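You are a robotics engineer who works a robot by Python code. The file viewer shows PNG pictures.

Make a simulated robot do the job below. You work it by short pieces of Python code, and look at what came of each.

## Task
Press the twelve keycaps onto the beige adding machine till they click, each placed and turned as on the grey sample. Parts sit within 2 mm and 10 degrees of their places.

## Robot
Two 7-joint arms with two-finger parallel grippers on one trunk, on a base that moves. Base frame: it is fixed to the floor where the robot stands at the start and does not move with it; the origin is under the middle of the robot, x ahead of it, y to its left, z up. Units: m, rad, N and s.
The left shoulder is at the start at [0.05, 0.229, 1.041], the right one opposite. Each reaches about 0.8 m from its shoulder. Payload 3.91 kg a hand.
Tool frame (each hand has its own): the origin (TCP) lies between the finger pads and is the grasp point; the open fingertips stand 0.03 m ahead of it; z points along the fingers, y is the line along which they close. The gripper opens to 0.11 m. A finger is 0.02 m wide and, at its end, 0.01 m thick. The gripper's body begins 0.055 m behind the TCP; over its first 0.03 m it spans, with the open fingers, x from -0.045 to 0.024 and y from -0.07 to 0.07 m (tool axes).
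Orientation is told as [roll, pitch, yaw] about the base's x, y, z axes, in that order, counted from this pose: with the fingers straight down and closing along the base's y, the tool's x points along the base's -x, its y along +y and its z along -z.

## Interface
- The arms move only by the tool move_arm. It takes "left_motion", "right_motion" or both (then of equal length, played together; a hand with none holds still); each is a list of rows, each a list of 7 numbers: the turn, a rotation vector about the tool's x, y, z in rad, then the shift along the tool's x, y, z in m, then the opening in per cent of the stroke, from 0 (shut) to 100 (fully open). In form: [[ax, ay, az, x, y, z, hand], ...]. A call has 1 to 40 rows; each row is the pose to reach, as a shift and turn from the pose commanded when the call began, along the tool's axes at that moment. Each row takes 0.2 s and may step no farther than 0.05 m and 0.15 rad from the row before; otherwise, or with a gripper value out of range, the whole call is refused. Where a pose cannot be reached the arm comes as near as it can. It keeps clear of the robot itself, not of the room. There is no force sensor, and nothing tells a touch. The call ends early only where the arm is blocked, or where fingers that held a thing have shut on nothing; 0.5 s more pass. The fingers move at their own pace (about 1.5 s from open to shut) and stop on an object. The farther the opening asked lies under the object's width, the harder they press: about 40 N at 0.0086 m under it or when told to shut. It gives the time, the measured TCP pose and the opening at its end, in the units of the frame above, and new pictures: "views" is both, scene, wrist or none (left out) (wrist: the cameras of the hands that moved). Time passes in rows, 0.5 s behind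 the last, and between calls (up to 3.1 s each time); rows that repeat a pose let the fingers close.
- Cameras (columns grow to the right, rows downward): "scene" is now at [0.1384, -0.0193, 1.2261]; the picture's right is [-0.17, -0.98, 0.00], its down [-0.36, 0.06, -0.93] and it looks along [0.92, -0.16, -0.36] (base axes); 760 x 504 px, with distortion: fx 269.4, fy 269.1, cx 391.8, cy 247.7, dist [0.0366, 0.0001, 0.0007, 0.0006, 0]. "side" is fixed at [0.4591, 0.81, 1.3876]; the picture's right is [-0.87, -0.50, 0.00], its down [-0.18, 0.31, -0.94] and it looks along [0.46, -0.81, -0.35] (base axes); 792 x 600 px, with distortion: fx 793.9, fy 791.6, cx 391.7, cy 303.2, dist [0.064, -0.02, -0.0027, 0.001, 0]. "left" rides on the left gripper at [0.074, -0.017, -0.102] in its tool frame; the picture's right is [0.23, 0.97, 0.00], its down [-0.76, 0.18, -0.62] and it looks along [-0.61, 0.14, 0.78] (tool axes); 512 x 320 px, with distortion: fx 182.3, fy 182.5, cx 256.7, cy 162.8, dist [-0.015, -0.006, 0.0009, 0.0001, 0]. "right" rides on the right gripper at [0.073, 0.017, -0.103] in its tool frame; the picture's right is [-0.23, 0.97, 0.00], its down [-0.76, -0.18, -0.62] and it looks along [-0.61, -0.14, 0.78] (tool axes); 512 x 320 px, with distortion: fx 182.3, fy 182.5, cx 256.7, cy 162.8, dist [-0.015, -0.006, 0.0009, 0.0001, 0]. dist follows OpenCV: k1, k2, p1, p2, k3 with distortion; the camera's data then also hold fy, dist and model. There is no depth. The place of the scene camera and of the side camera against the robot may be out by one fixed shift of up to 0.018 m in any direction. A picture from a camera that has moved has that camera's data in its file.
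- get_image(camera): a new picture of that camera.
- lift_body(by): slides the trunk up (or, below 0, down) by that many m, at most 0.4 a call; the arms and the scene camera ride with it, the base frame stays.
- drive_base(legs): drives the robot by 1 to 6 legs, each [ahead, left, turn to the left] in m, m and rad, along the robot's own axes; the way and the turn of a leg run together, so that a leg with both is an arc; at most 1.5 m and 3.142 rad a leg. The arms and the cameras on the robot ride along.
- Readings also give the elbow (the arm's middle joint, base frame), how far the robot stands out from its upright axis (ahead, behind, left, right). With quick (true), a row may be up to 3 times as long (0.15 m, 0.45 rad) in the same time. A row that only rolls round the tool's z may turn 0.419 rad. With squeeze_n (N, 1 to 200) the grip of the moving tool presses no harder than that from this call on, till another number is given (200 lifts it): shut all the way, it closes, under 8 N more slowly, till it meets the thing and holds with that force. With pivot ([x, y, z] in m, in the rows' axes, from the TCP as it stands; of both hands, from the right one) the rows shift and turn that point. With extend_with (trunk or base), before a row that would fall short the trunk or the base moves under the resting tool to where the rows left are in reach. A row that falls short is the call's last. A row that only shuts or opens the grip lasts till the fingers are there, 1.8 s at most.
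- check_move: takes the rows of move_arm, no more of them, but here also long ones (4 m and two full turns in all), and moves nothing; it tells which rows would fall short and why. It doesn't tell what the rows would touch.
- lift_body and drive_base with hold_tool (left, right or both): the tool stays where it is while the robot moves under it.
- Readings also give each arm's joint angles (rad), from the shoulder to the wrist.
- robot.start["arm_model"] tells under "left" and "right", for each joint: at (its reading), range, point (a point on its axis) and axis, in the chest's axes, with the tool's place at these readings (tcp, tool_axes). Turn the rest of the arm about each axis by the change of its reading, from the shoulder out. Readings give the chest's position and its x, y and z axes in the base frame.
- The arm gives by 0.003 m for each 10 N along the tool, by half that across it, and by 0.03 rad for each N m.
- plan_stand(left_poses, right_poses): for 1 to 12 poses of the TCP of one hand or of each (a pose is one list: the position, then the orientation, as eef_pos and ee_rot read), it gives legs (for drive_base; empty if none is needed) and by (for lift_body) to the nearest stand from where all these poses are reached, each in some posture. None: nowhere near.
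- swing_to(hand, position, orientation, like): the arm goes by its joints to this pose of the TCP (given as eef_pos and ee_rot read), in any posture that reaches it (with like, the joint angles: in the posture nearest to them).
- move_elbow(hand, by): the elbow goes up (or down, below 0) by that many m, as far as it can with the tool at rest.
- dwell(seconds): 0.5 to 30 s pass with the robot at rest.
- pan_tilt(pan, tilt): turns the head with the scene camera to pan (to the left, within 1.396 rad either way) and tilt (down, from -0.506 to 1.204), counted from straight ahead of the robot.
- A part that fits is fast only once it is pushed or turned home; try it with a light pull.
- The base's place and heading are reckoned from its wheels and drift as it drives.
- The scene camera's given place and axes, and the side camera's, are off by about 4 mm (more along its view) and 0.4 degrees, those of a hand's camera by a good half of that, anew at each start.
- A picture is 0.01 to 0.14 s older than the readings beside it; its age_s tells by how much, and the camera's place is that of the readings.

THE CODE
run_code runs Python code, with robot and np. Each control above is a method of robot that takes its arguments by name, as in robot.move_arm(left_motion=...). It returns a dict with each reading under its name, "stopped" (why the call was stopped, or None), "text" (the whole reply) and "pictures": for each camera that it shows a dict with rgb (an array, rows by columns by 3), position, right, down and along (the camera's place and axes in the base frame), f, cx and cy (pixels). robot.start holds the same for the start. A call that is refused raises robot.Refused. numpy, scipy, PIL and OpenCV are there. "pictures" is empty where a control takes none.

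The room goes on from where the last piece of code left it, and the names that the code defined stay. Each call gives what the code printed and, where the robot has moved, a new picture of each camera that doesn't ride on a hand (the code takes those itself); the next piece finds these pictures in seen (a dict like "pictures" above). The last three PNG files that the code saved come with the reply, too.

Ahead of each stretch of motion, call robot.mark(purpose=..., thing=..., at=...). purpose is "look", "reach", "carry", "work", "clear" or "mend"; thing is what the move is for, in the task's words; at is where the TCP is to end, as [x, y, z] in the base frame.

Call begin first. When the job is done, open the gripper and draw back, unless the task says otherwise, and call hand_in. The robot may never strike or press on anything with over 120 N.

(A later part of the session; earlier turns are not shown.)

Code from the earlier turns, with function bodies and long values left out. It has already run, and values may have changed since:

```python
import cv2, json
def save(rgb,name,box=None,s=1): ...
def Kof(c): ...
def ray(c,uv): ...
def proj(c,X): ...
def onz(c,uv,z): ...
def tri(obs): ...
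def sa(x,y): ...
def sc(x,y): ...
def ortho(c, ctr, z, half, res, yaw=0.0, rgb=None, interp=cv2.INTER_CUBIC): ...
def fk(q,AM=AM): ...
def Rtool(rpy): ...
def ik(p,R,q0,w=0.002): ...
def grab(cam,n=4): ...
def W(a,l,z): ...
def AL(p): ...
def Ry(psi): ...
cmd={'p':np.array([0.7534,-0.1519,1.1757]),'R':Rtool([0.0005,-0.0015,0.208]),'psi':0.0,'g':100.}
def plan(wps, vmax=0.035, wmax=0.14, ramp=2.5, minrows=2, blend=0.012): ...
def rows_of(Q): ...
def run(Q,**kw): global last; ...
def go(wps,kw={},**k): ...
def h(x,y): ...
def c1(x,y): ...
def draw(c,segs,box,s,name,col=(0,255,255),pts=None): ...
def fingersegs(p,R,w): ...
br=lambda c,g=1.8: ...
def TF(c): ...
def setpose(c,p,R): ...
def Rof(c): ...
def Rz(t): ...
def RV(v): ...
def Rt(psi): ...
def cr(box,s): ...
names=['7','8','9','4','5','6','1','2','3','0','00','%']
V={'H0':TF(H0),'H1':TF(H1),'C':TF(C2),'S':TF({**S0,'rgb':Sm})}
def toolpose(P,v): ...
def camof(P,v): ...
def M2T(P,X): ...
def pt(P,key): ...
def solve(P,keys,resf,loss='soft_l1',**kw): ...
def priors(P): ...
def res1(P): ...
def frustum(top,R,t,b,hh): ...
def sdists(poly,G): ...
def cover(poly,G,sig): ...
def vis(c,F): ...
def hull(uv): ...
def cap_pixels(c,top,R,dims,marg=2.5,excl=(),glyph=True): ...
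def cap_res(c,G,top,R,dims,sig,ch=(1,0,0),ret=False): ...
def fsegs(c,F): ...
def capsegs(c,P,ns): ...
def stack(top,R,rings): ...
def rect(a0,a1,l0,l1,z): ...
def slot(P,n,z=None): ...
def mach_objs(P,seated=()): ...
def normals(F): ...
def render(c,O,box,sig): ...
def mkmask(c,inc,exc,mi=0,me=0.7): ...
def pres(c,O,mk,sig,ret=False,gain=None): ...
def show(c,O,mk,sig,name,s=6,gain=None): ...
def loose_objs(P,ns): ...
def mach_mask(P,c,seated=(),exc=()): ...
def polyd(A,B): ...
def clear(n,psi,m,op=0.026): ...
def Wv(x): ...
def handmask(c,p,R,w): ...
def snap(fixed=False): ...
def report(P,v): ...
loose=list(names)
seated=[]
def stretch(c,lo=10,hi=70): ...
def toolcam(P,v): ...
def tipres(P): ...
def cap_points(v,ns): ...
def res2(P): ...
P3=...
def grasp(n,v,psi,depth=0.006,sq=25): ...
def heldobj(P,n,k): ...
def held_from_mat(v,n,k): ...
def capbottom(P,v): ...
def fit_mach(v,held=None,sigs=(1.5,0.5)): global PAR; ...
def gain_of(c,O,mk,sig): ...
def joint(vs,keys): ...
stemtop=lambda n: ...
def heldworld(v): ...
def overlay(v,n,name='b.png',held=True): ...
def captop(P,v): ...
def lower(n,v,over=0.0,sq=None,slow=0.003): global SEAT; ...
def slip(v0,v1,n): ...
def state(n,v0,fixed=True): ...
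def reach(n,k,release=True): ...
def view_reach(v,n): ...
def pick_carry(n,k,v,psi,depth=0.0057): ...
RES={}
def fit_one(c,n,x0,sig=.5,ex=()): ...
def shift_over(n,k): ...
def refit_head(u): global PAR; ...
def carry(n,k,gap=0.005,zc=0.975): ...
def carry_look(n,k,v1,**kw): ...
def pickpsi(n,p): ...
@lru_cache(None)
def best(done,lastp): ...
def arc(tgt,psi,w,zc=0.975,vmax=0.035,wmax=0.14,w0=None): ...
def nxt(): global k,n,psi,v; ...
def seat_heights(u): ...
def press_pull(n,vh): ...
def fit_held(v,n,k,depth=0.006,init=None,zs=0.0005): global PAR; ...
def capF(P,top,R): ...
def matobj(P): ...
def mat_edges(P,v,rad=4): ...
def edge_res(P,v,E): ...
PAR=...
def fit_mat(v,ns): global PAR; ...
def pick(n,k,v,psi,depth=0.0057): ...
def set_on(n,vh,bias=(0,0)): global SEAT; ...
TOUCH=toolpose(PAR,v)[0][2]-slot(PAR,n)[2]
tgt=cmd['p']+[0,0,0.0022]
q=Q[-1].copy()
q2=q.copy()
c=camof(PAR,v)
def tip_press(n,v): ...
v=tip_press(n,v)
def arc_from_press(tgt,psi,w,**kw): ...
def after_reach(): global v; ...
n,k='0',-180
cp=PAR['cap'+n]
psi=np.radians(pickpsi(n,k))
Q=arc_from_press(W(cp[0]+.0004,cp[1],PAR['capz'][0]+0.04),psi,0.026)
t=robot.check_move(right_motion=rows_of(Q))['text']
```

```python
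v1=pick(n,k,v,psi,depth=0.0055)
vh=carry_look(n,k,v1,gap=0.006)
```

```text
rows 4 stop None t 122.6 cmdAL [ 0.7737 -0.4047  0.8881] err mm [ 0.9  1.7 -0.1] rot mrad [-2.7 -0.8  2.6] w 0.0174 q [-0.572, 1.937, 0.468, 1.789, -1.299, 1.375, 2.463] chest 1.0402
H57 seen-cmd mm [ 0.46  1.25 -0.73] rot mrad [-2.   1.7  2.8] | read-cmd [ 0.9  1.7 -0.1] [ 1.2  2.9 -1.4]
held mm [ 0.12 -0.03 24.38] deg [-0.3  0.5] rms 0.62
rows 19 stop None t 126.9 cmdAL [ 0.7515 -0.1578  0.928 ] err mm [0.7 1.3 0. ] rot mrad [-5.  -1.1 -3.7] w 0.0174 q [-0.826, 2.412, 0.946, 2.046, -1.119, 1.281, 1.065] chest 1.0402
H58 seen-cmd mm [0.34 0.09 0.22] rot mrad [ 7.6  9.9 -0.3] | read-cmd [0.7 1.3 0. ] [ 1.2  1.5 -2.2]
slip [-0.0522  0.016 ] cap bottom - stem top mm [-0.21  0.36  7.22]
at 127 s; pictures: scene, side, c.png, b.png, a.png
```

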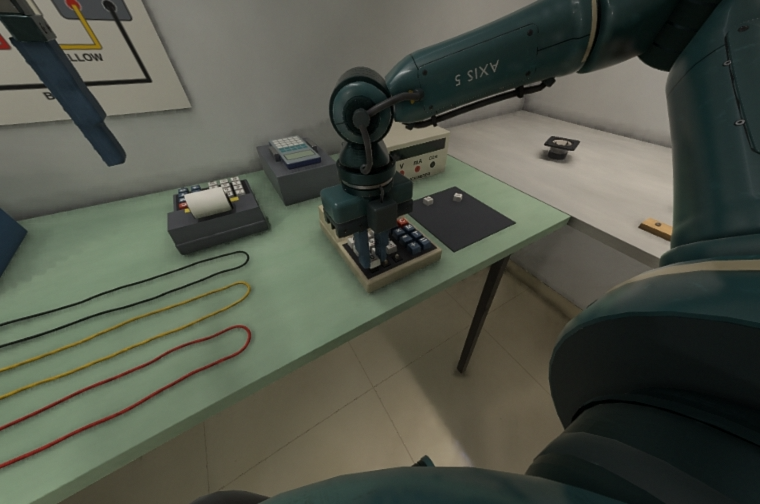

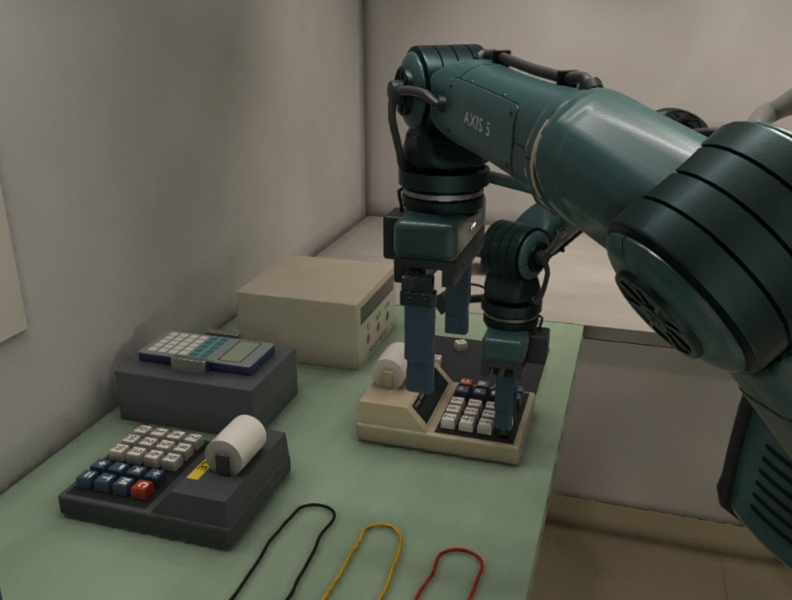

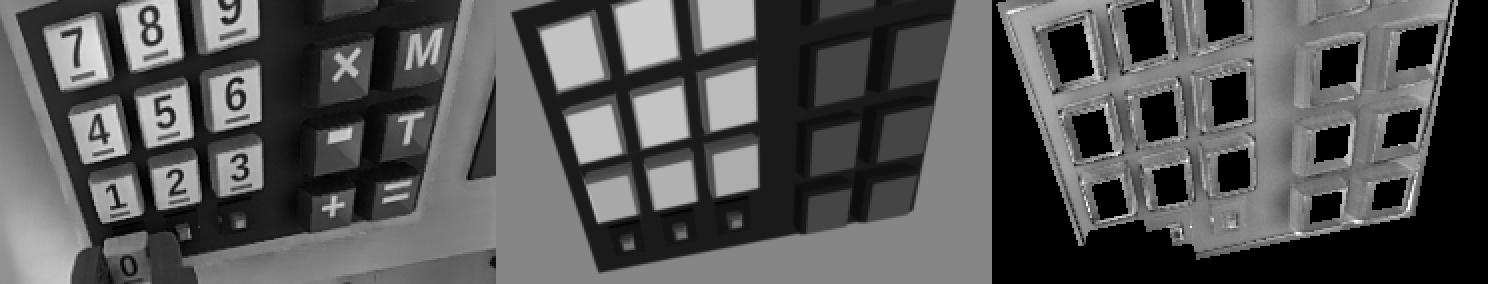

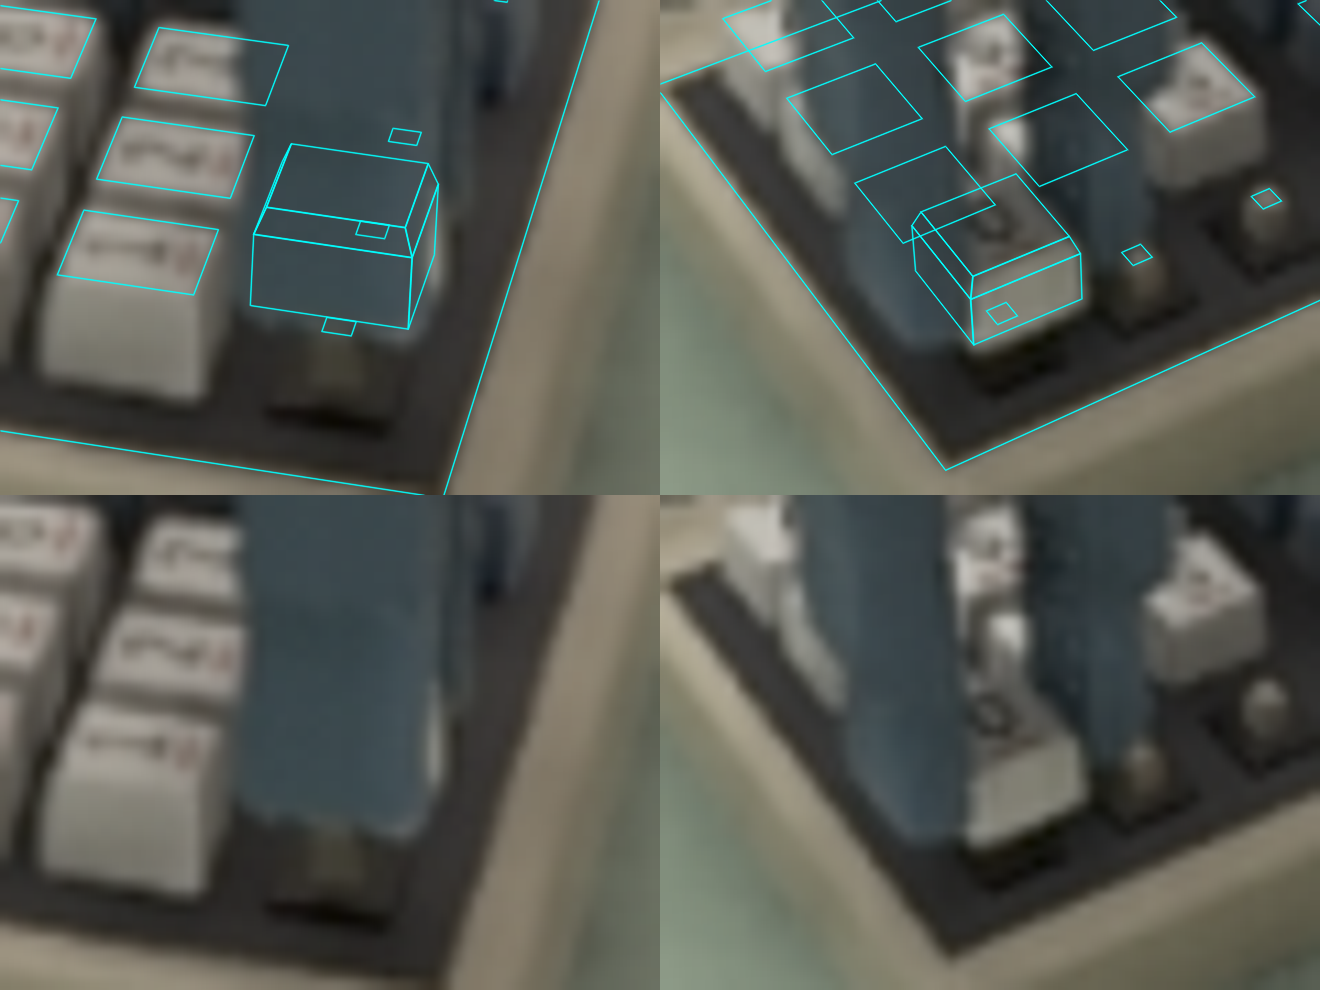

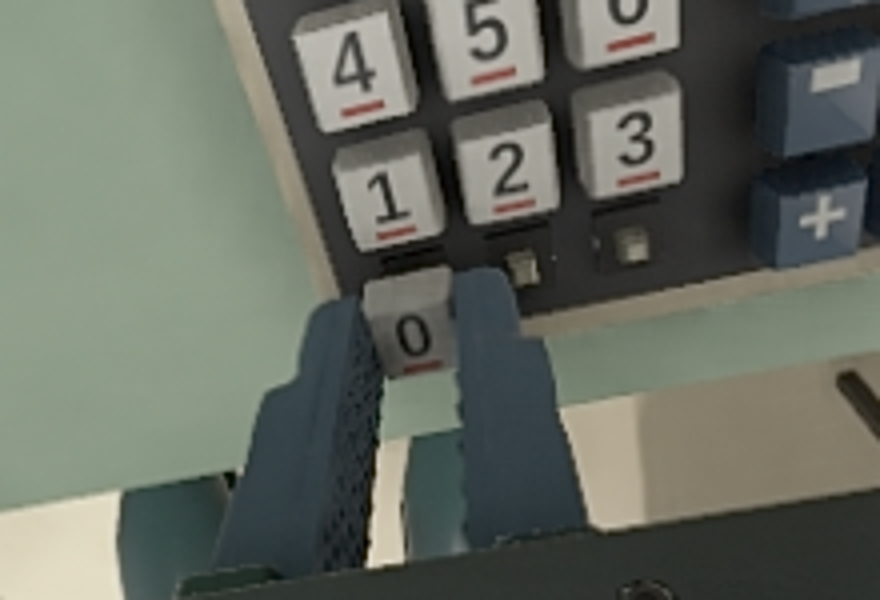

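```python
v=press_pull(n,vh)
def nxt2(n_,k_):
    global n,k,psi
    n,k=n_,k_;cp=PAR['cap'+n];psi=np.radians(pickpsi(n,k))+0.003
    robot.mark(purpose='clear',thing='keycap '+seated[-1],at=cmd['p'].tolist())
    run(np.array([np.r_[cmd['p'],cmd['psi'],0.0205/.0011]]))
    Q=arc(W(cp[0]+.0003,cp[1]-.0003,PAR['capz'][0]+0.041),psi,0.026)
    t=robot.check_move(right_motion=rows_of(Q))['text'];assert t.startswith('every row'),t
    robot.mark(purpose='reach',thing='keycap '+n,at=W(cp[0],cp[1],PAR['capz'][0]+0.024).tolist())
    run(Q);after_reach()
nxt2('%',0)
```

```text
rows 7 stop None t 128.4 cmdAL [ 0.7517 -0.1582  0.9095] err mm [0.9 3.8 6.1] rot mrad [-4.9 -6.1 -2.7] w 0.0174 q [-0.843, 2.417, 0.925, 2.053, -1.145, 1.251, 1.073] chest 1.0399
H59 seen-cmd mm [0.4  0.4  7.01] rot mrad [ 3.4  3.7 -1.7] | read-cmd [0.9 3.8 6.1] [0.7 1.9 6.8]
  slip [0.   0.02] cap top - seat mm [0.22 0.12 0.79]  cmd below seat 6.0
rows 3 stop None t 129.2 cmdAL [ 0.7517 -0.1582  0.9178] err mm [ 1.1  3.8 -2.3] rot mrad [-3.  -1.   0.3] w 0.0175 q [-0.84, 2.417, 0.925, 2.053, -1.138, 1.253, 1.068] chest 1.0394
H60 seen-cmd mm [ 0.53  0.42 -1.38] rot mrad [3.  6.3 0.8] | read-cmd [ 1.1  3.8 -2.3] [ 1.5  0.7 -2.5]
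  slip [-0.11  0.03] cap top - seat mm [0.29 0.13 0.8 ]  cmd below seat -2.29
RESULT 0 (0.79, 0.8)
rows 1 stop None t 129.9 cmdAL [ 0.7517 -0.1582  0.9178] err mm [ 0.7  3.  -0.1] rot mrad [-4.  -1.1 -1.7] w 0.0201 q [-0.838, 2.417, 0.927, 2.051, -1.136, 1.255, 1.066] chest 1.0397
rows 13 stop None t 133.0 cmdAL [ 0.8984 -0.3828  0.9041] err mm [ 1.2  1.4 -0.5] rot mrad [-2.  -0.1 -1.7] w 0.0261 q [-1.026, 2.299, 0.808, 1.244, -1.124, 1.382, 0.154] chest 1.0398
H61 seen-cmd mm [-0.43  0.29 -1.35] rot mrad [-1.7 -2.1  0.2] | read-cmd [ 1.2  1.4 -0.5] [ 0.3  1.4 -2.5]
% off [-0.6477 -0.1175 -1.1052] 1.1075348924772468
{'3': [-0.01, 0.31], '9': [0.24, 0.27], '8': [0.18, -0.09], '1': [0.06, 0.02], '7': [0.13, -0.07], '2': [0.17, -0.24], '6': [0.13, 0.19], '4': [0.24, -0.1], '5': [0.04, -0.05], '0': [-0.01, 0.05]}
at 133 s; pictures: scene, side, a.png
```

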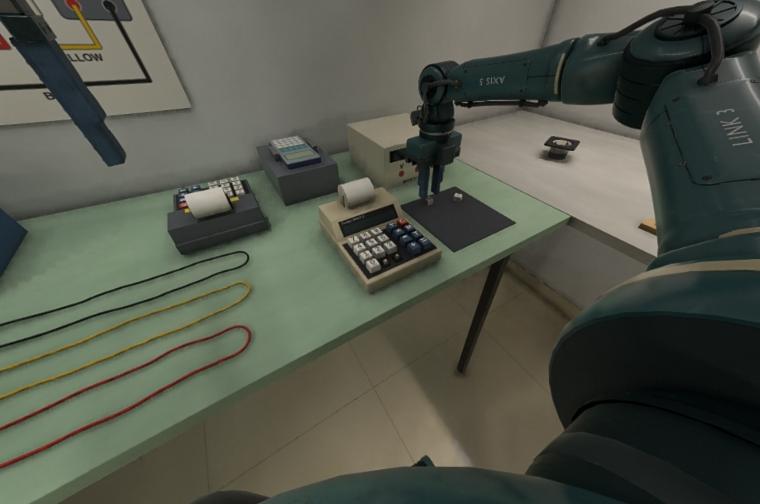

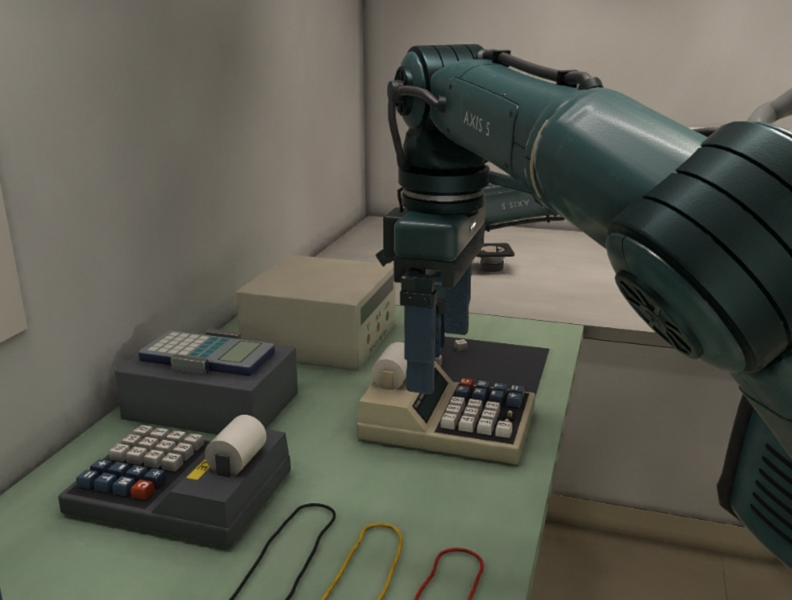

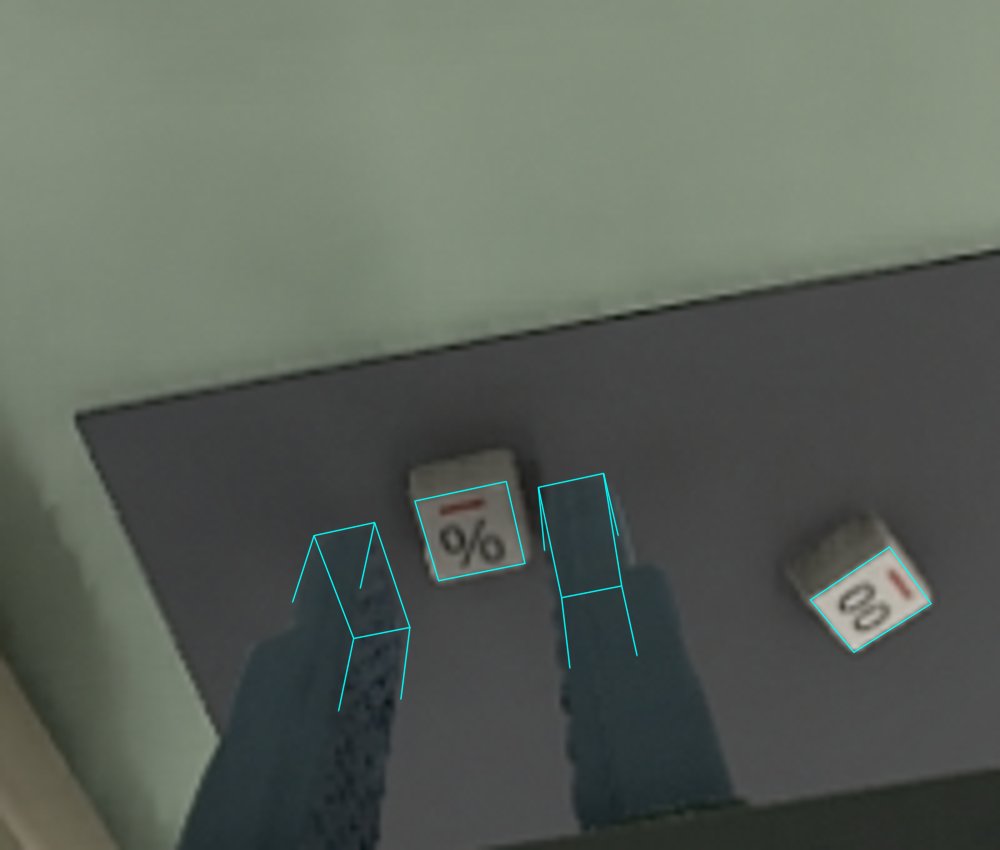

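```python
cH1=camof(P3,'H1');res=0.0002
tex={m:ortho(cH1,P3['cap'+m][:2],P3['capz'][0],0.0075,res,P3['cap'+m][2])[...,1] for m in names if m not in('4','8')}
# caps whose first-picture pose was overwritten: take them from the keyboard view
c58=camof(PAR,'H58')
for m in('4','8','5','7','1','2','6'): tex[m]=ortho(c58,slot(PAR,m),slot(PAR,m)[2],0.0075,res,PAR['mach'][2])[...,1]
for m in('%','00'): tex[m]=ortho(camof(PAR,'H25'),PAR['cap'+m][:2],PAR['capz'][0],0.0075,res,PAR['cap'+m][2])[...,1]
cS=camof(PAR,'S');f=cr((100,415),10)
cor=onz(cS,[f(935,220),f(718,425),f(425,142),f(193,332)],slot(PAR,'5')[2]);ctr_=cor.mean(0);upv=cor[0]+cor[1]-cor[2]-cor[3];yawS=np.arctan2(upv[1],upv[0]);print(ctr_,np.degrees(yawS))
big=ortho(cS,ctr_,ctr_[2],(0.05,0.04),res,yawS);save(big*1.3,'a.png',None,2)
for idx,m in enumerate(names):
    i,j=divmod(idx,3);y=int(250+(i-1.5)*115);x=int(200+(j-1)*115);patch=big[y-42:y+42,x-42:x+42,1].astype(np.float32)
    sc_={(t,r):float(cv2.matchTemplate(patch,np.ascontiguousarray(np.rot90(cv2.GaussianBlur(tex[t],(0,0),3.5),r)[6:-6,8:-8]).astype(np.float32),cv2.TM_CCOEFF_NORMED).max()) for t in names for r in range(4)}
    print(m,[(a,round(b,2)) for a,b in sorted(sc_.items(),key=lambda z:-z[1])[:3]])
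```

```text
[1.1364 0.0082 0.8913] -179.04657164967387
7 [(('7', 0), 0.9), (('7', 2), 0.83), (('2', 0), 0.79)]
8 [(('9', 0), 0.89), (('8', 0), 0.86), (('3', 0), 0.82)]
9 [(('9', 0), 0.97), (('6', 2), 0.87), (('0', 0), 0.86)]
4 [(('4', 0), 0.9), (('9', 2), 0.83), (('9', 0), 0.74)]
5 [(('9', 0), 0.89), (('5', 0), 0.89), (('6', 0), 0.8)]
6 [(('9', 2), 0.9), (('6', 0), 0.89), (('9', 0), 0.87)]
1 [(('1', 0), 0.91), (('1', 2), 0.76), (('7', 2), 0.74)]
2 [(('2', 0), 0.93), (('2', 2), 0.84), (('7', 0), 0.8)]
3 [(('3', 0), 0.92), (('9', 0), 0.83), (('2', 0), 0.82)]
0 [(('0', 0), 0.81), (('6', 0), 0.78), (('0', 2), 0.78)]
00 [(('00', 0), 0.77), (('9', 3), 0.73), (('3', 3), 0.71)]
% [(('%', 0), 0.85), (('%', 2), 0.84), (('00', 0), 0.65)]
at 133 s; pictures: a.png
```

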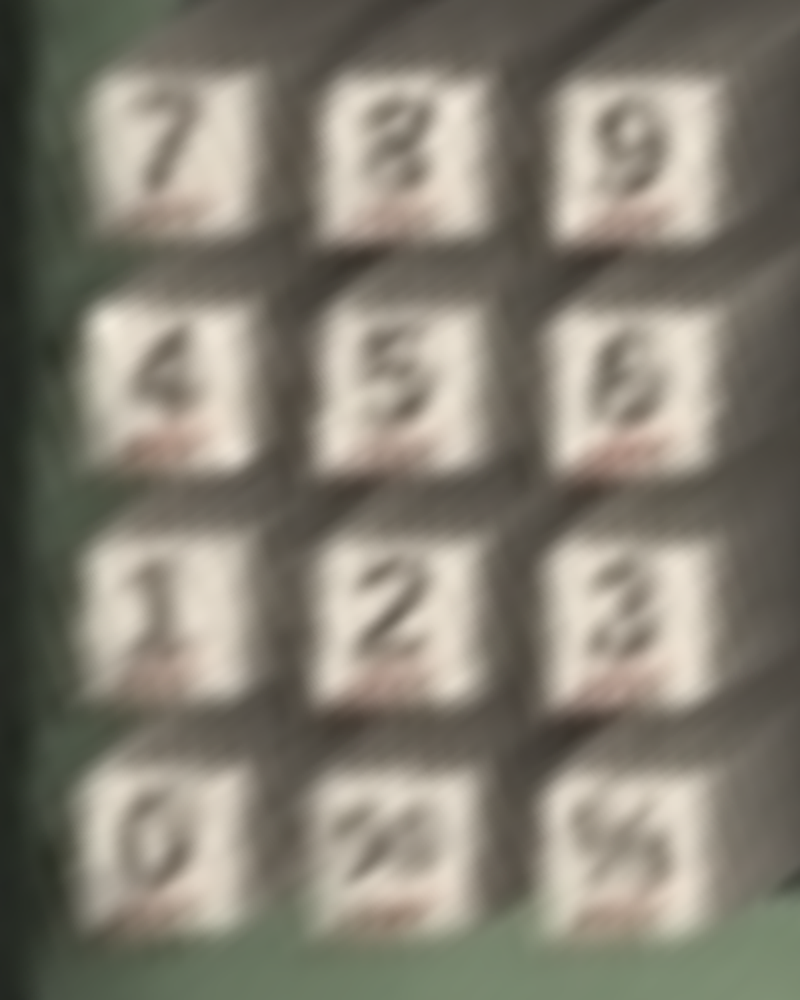

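```python
v1=pick(n,k,v,psi-0.015,depth=0.0056)
vh=carry_look(n,k,v1,gap=0.006)
```

```text
rows 4 stop None t 134.9 cmdAL [ 0.898  -0.3828  0.8888] err mm [ 1.3  1.1 -0.3] rot mrad [-2.9 -2.2 -3.7] w 0.0173 q [-1.021, 2.314, 0.738, 1.255, -1.089, 1.323, 0.161] chest 1.0399
H62 seen-cmd mm [-1.02  0.45 -1.44] rot mrad [-1.7 -3.3 -0.8] | read-cmd [ 1.3  1.1 -0.3] [ 1.3  1.6 -1.3]
held mm [ 0.07 -0.03 24.34] deg [-0.4 -0. ] rms 0.43
rows 26 stop None t 140.4 cmdAL [ 0.7524 -0.2037  0.9279] err mm [ 1.4  2.5 -0.3] rot mrad [-2.  -3.  -1.7] w 0.0173 q [-0.874, 2.234, 1.005, 2.056, -1.203, 1.4, -2.155] chest 1.0393
H63 seen-cmd mm [-0.21  0.52  0.84] rot mrad [-1.3 -2.6  1.5] | read-cmd [ 1.4  2.5 -0.3] [0.5 1.3 0.2]
slip [-0.0187 -0.0096] cap bottom - stem top mm [-0.41  0.47  7.84]
at 140 s; pictures: scene, side, c.png, b.png, a.png
```

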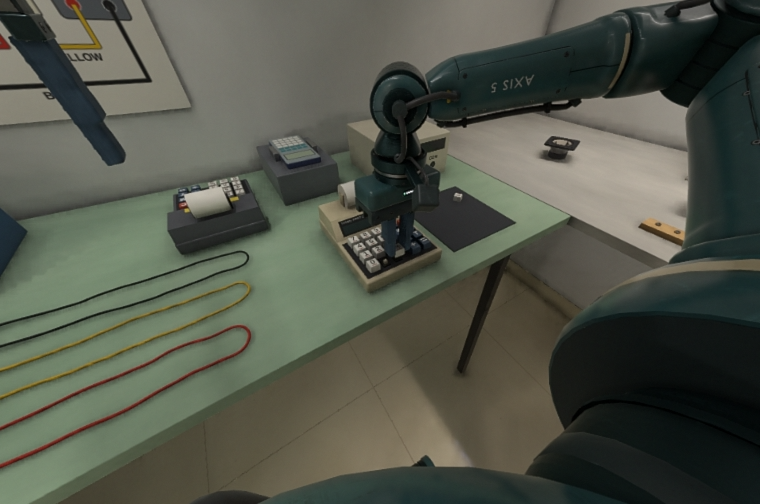

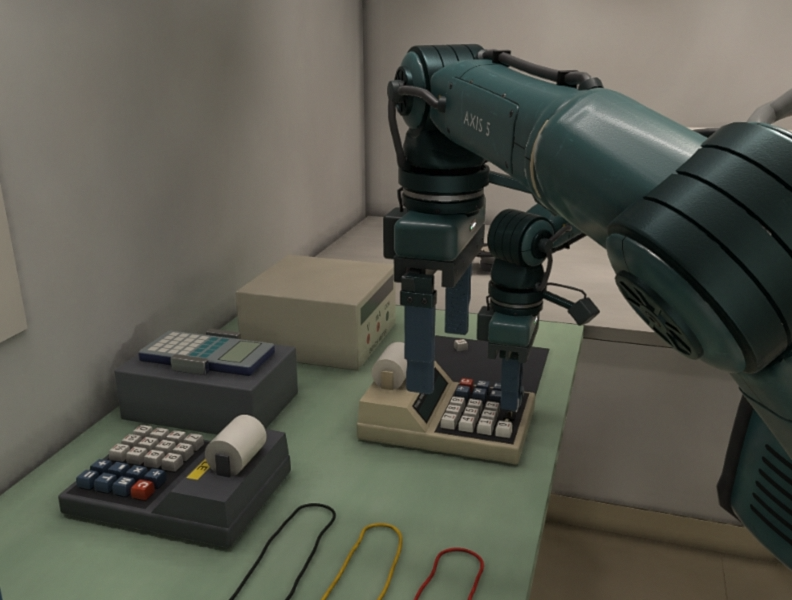

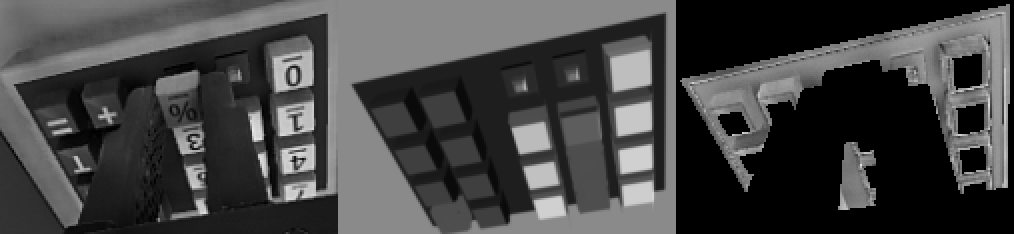

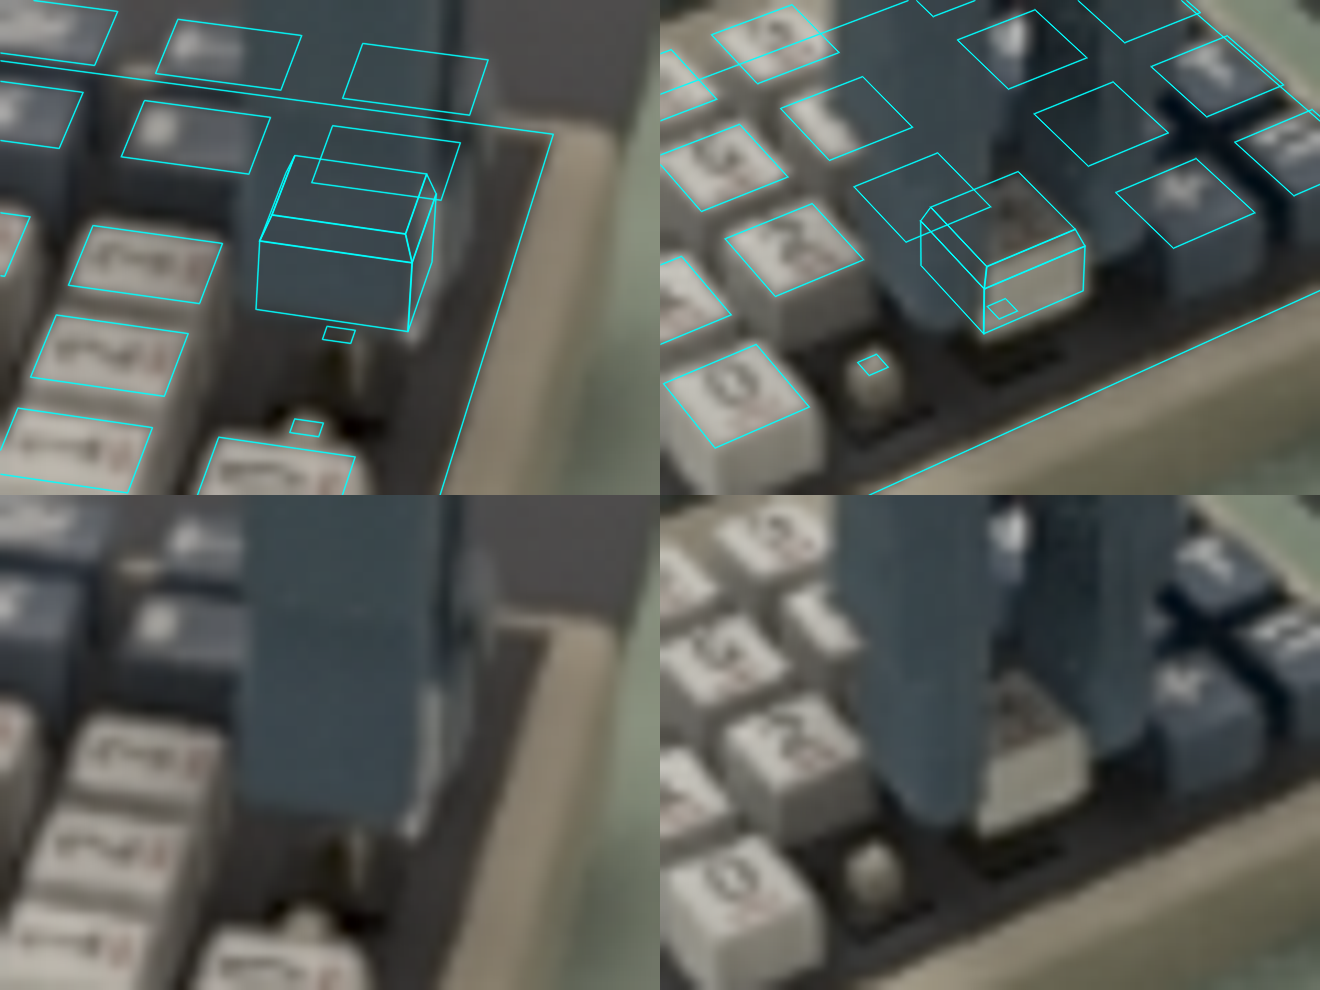

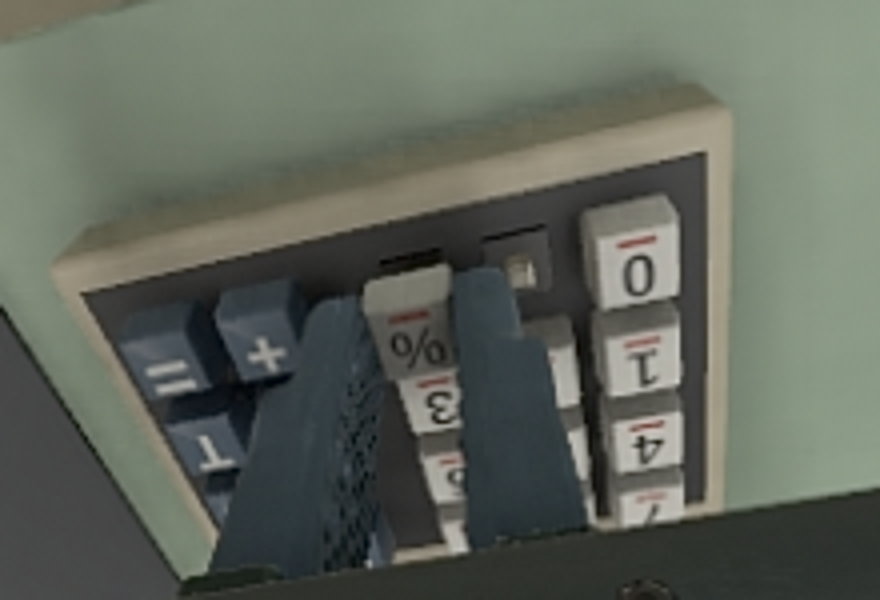

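```python
lower(n,vh,over=0.0053,sq=40)
v=state(n,vh,False);z1=(captop(PAR,v)-slot(PAR,n))[2]
assert z1<0.0022,'not home'
robot.mark(purpose='work',thing='keycap % (light pull)',at=(SEAT+[0,0,z1]).tolist())
go([(SEAT+[0,0,z1+0.0015],cmd['psi'],0)],vmax=0.004,ramp=1.3)
v=state(n,vh);z2=(captop(PAR,v)-slot(PAR,n))[2];RES[n]=(z1*1e3,z2*1e3);print(RES[n])
assert z2-z1<0.0004,'came up'
seated.append(n)
nxt2('00',-180)
```

```text
rows 7 stop None t 142.0 cmdAL [ 0.7528 -0.2042  0.9095] err mm [0.7 1.9 7.3] rot mrad [-2.9 -6.  -3.7] w 0.017 q [-0.85, 2.255, 0.93, 2.063, -1.21, 1.337, -2.162] chest 1.0403
H64 seen-cmd mm [-0.18  0.66  6.84] rot mrad [-2.7 -6.4  1.6] | read-cmd [0.7 1.9 7.3] [0.9 1.9 5.6]
  slip [-0.03  0.  ] cap top - seat mm [0.08 0.13 0.73]  cmd below seat 5.3
rows 3 stop None t 142.8 cmdAL [ 0.7528 -0.2042  0.9171] err mm [ 0.9  1.9 -0.3] rot mrad [-2.  -2.  -3.7] w 0.017 q [-0.846, 2.255, 0.93, 2.063, -1.203, 1.339, -2.162] chest 1.04
H65 seen-cmd mm [-0.1   0.61 -0.68] rot mrad [-0.8 -2.6  0.8] | read-cmd [ 0.9  1.9 -0.3] [ 1.1  1.6 -1.3]
  slip [-0.07  0.03] cap top - seat mm [0.08 0.11 0.78]  cmd below seat -2.23
(np.float64(0.7282721323876862), np.float64(0.776644614403077))
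rows 1 stop None t 143.4 cmdAL [ 0.7528 -0.2042  0.9171] err mm [ 0.8  1.9 -0.2] rot mrad [-2.  -2.  -3.7] w 0.0202 q [-0.846, 2.255, 0.93, 2.063, -1.203, 1.339, -2.162] chest 1.0402
rows 13 stop None t 146.3 cmdAL [ 0.874  -0.4511  0.9041] err mm [1.3 0.5 0. ] rot mrad [ 2.2  0.3 -3.7] w 0.0261 q [-0.972, 2.183, 0.744, 1.204, -1.143, 1.408, -2.096] chest 1.0399
H66 seen-cmd mm [ 0.2   0.84 -0.18] rot mrad [ 2.3 -1.2 -2.8] | read-cmd [1.3 0.5 0. ] [ 1.1  1.3 -1.8]
00 off [ 0.0565 -0.0744 -0.2554] 1.1925065756896063
{'3': [-0.06, 0.32], '9': [0.17, 0.25], '8': [0.14, -0.1], '1': [0.05, 0.02], '7': [0.11, -0.06], '2': [0.17, -0.23], '6': [0.08, 0.2], '4': [0.23, -0.13], '5': [0.03, -0.06], '0': [-0.01, 0.02], '%': [0.04, 0.06]}
at 146 s; pictures: scene, side, a.png
```

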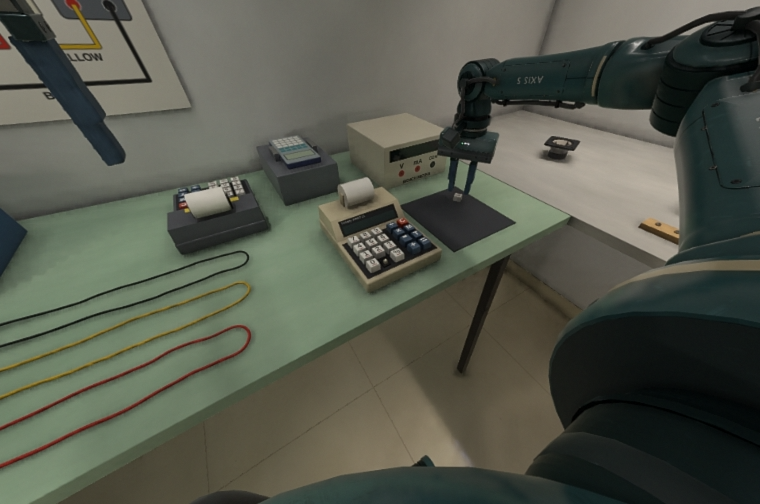

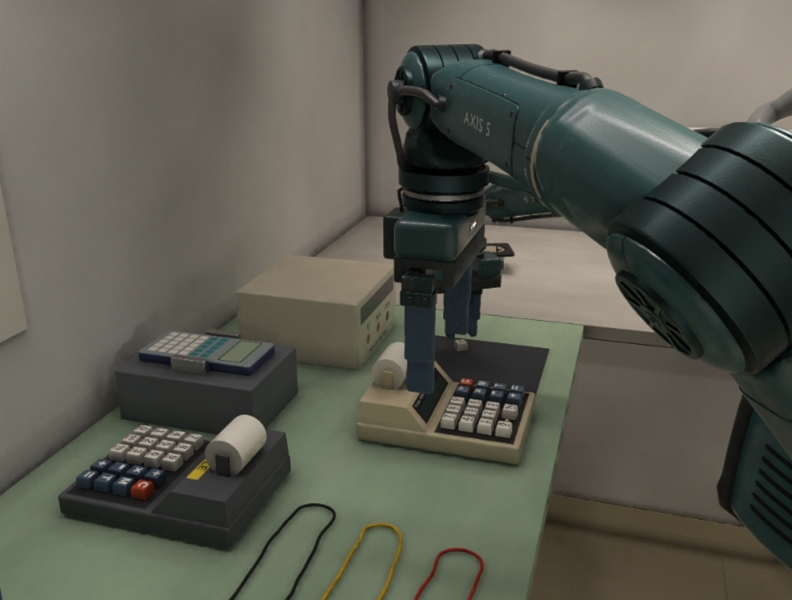

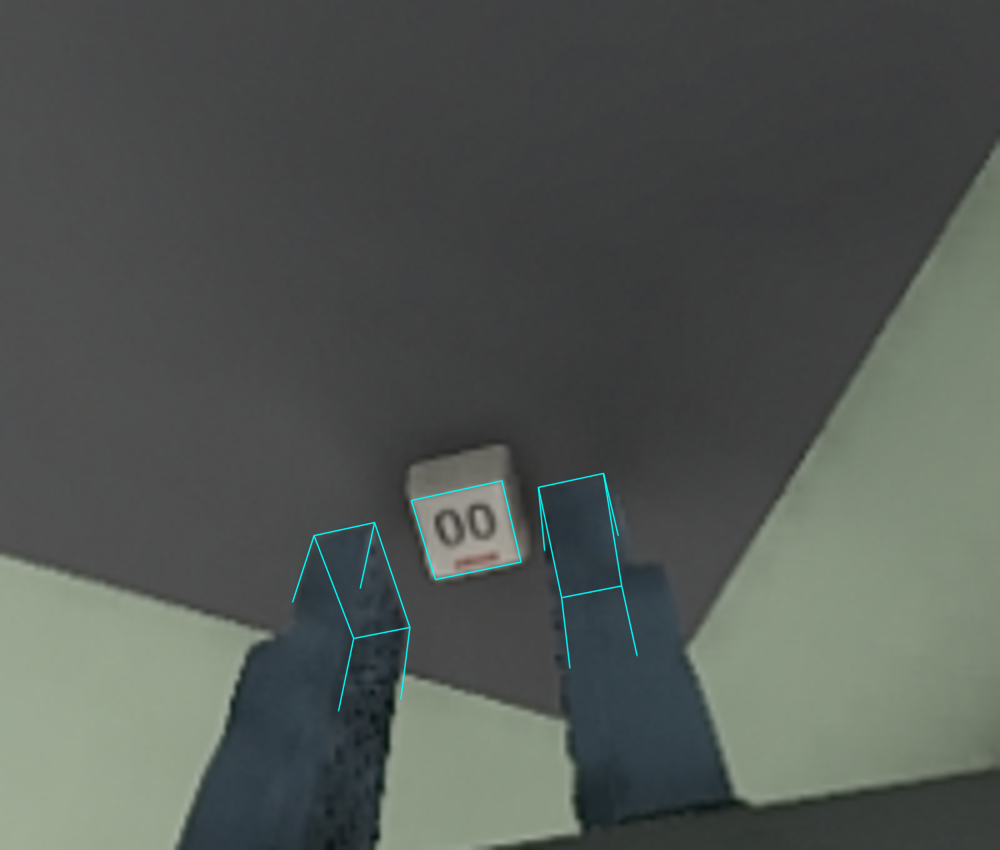

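```python
v1=pick(n,k,v,psi,depth=0.0053)
vh=carry_look(n,k,v1,gap=0.006)
```

```text
rows 5 stop None t 148.2 cmdAL [ 0.8735 -0.4517  0.888 ] err mm [0.7 2.  0.5] rot mrad [ 1.1  2.  -1.7] w 0.0177 q [-0.956, 2.204, 0.644, 1.218, -1.089, 1.335, -2.112] chest 1.0418
H67 seen-cmd mm [-0.41  0.9  -0.37] rot mrad [ 0.5 -1.  -0.6] | read-cmd [0.7 2.  0.5] [0.6 1.5 0.2]
held mm [-0.42 -0.03 24.57] deg [-0.2  0.1] rms 0.47
rows 19 stop None t 152.3 cmdAL [ 0.7524 -0.1808  0.9281] err mm [ 1.7  0.1 -0.7] rot mrad [ 2.  -2.   1.5] w 0.0177 q [-0.721, 2.391, 0.805, 2.053, -1.079, 1.229, 0.965] chest 1.0413
H68 seen-cmd mm [ 0.72 -0.29  0.28] rot mrad [6.2 6.2 3.7] | read-cmd [ 1.7  0.1 -0.7] [ 1.8  1.7 -1.5]
slip [ 0.0973 -0.0218] cap bottom - stem top mm [ 0.22 -0.07  7.29]
at 152 s; pictures: scene, side, c.png, b.png, a.png
```

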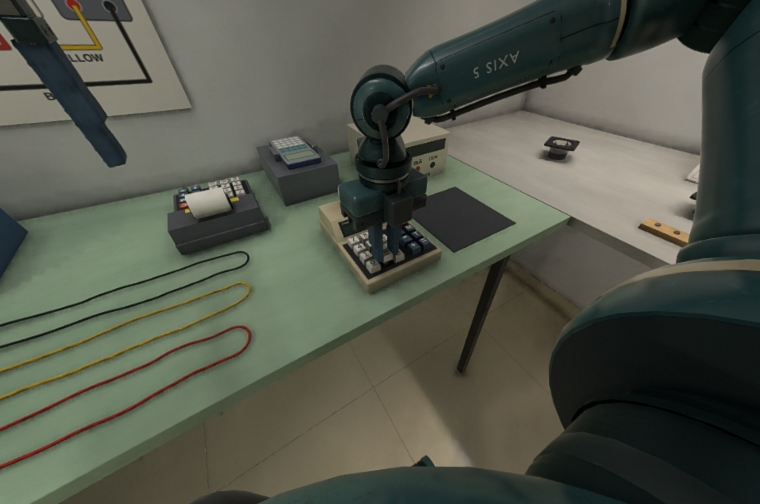

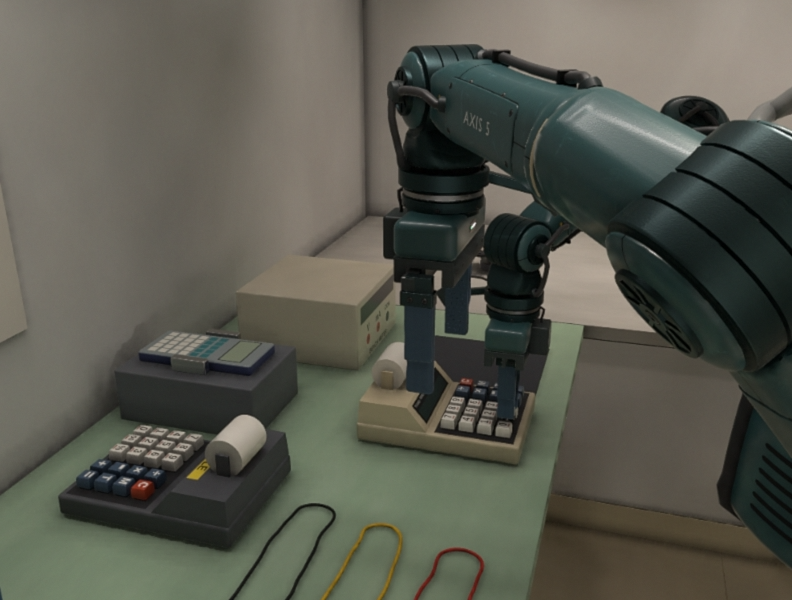

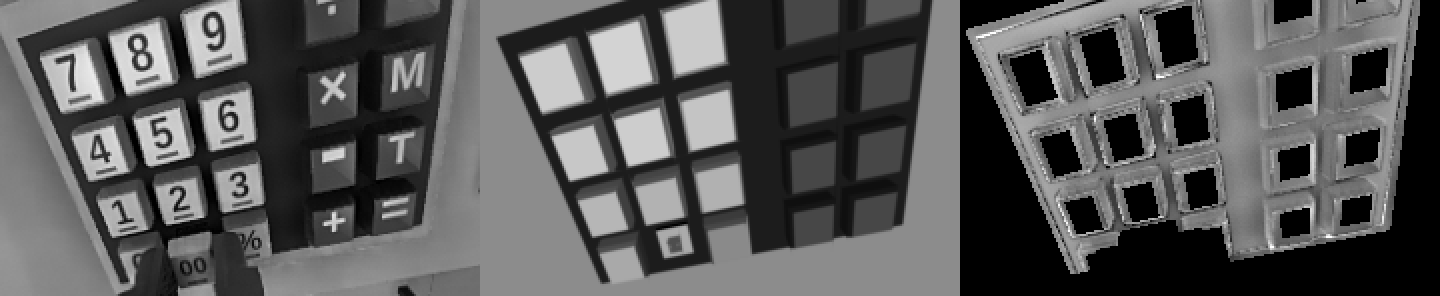

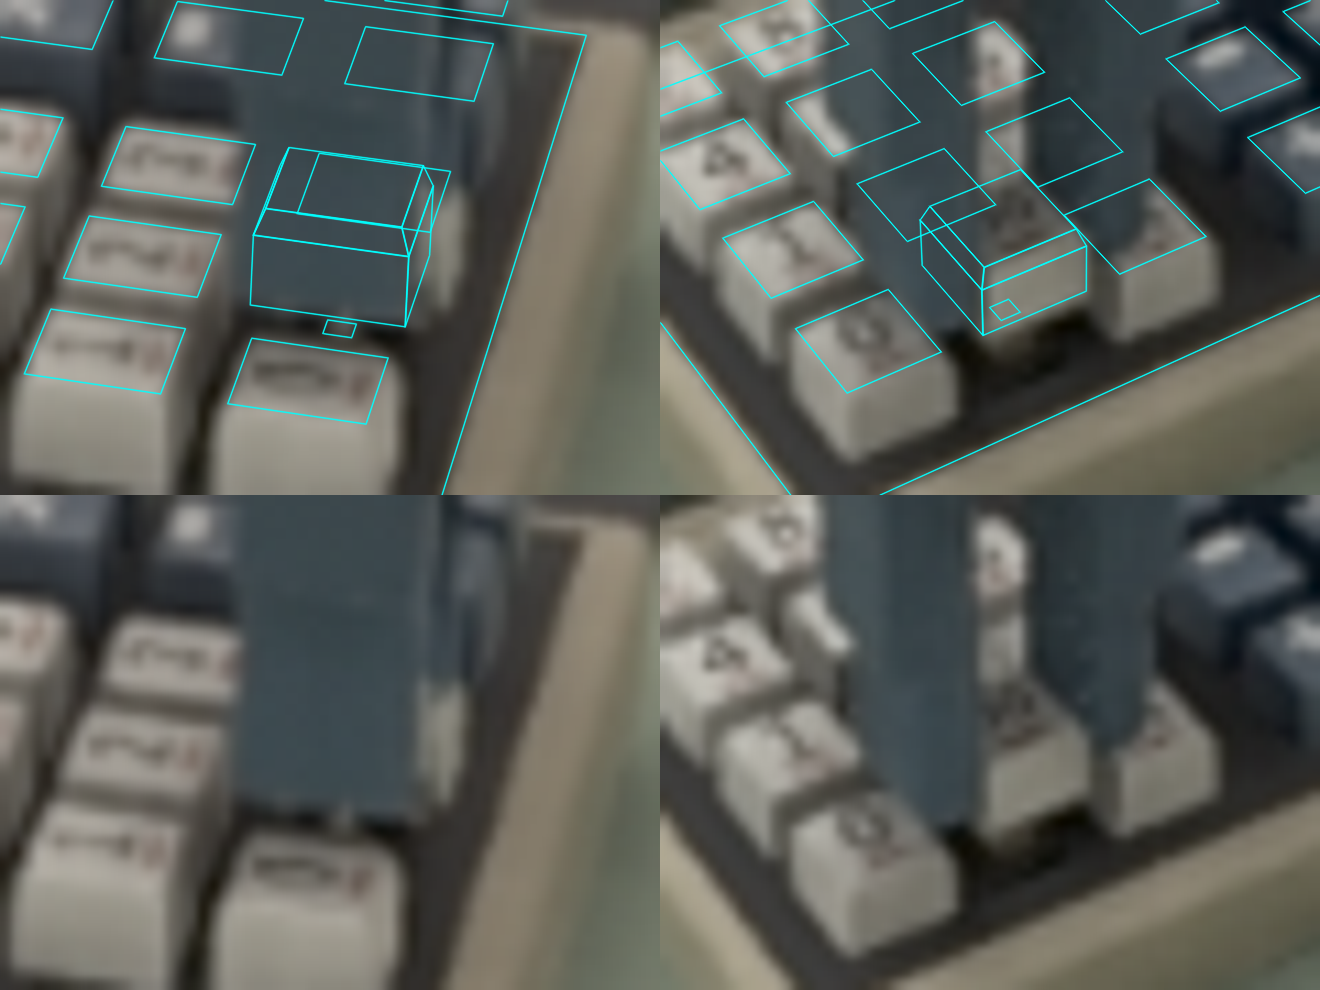

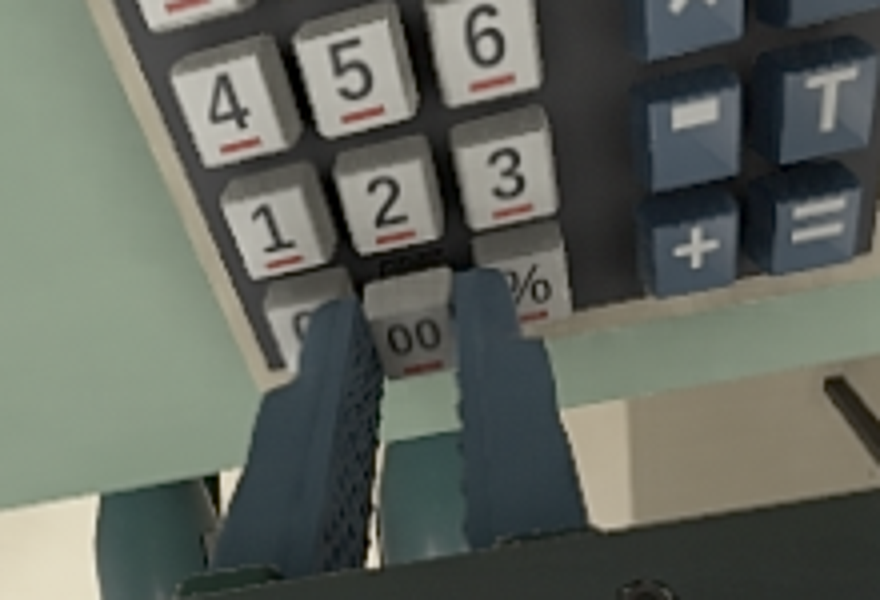

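```python
e=capbottom(PAR,vh)-stemtop(n)-[0.00015,0.0001,0];p,R=toolpose(PAR,vh);dz=slot(PAR,n)[2]+TOUCH+0.0003-p[2]
SEAT=cmd['p']+Wv([-e[0],-e[1],dz])
robot.mark(purpose='carry',thing='keycap 00',at=SEAT.tolist())
go([(cmd['p']+Wv([-e[0],-e[1],dz*.45]),cmd['psi'],0),(SEAT,cmd['psi'],0)],vmax=0.0022,ramp=1.3)
v=state(n,vh);e=capbottom(PAR,v)-stemtop(n);print(e*1e3)
assert np.abs(e[:2]-[0.00015,0.0001]).max()<0.0005
run(np.array([np.r_[cmd['p'],cmd['psi'],0.021/.0011]]))
v=snap(True);fit_mach(v,True)
seated.append(n);overlay(v,n,held=False);seated.pop()
c=camof(PAR,v);draw(br(c,1.5),fsegs(c,capF(PAR,slot(PAR,n)+[0,0,.0015],Rz(PAR['mach'][2]))[:1]),(200,80,320,180),8,'a.png');
```

```text
rows 4 stop None t 153.4 cmdAL [ 0.7523 -0.1806  0.9225] err mm [0.2 1.  1.9] rot mrad [ 2.  -2.   1.5] w 0.0177 q [-0.73, 2.395, 0.798, 2.056, -1.089, 1.215, 0.97] chest 1.0414
H69 seen-cmd mm [ 0.52 -0.27  0.37] rot mrad [6.9 6.  4.6] | read-cmd [0.2 1.  1.9] [2.3 1.2 0.1]
  slip [-0.01 -0.  ] cap top - seat mm [0.01 0.07 6.94]  cmd below seat 0.0
[-0.0406  0.1416  1.6972]
rows 1 stop None t 154.0 cmdAL [ 0.7523 -0.1806  0.9225] err mm [0.1 1.5 1.9] rot mrad [ 2.1 -4.   1.5] w 0.0212 q [-0.728, 2.396, 0.798, 2.058, -1.089, 1.213, 0.97] chest 1.0413
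H70 seen-cmd mm [0.41 0.15 0.38] rot mrad [6.2 5.7 4.7] | read-cmd [0.1 1.5 1.9] [2.2 1.7 0.1]
at 154 s; pictures: scene, side, b.png, a.png
```

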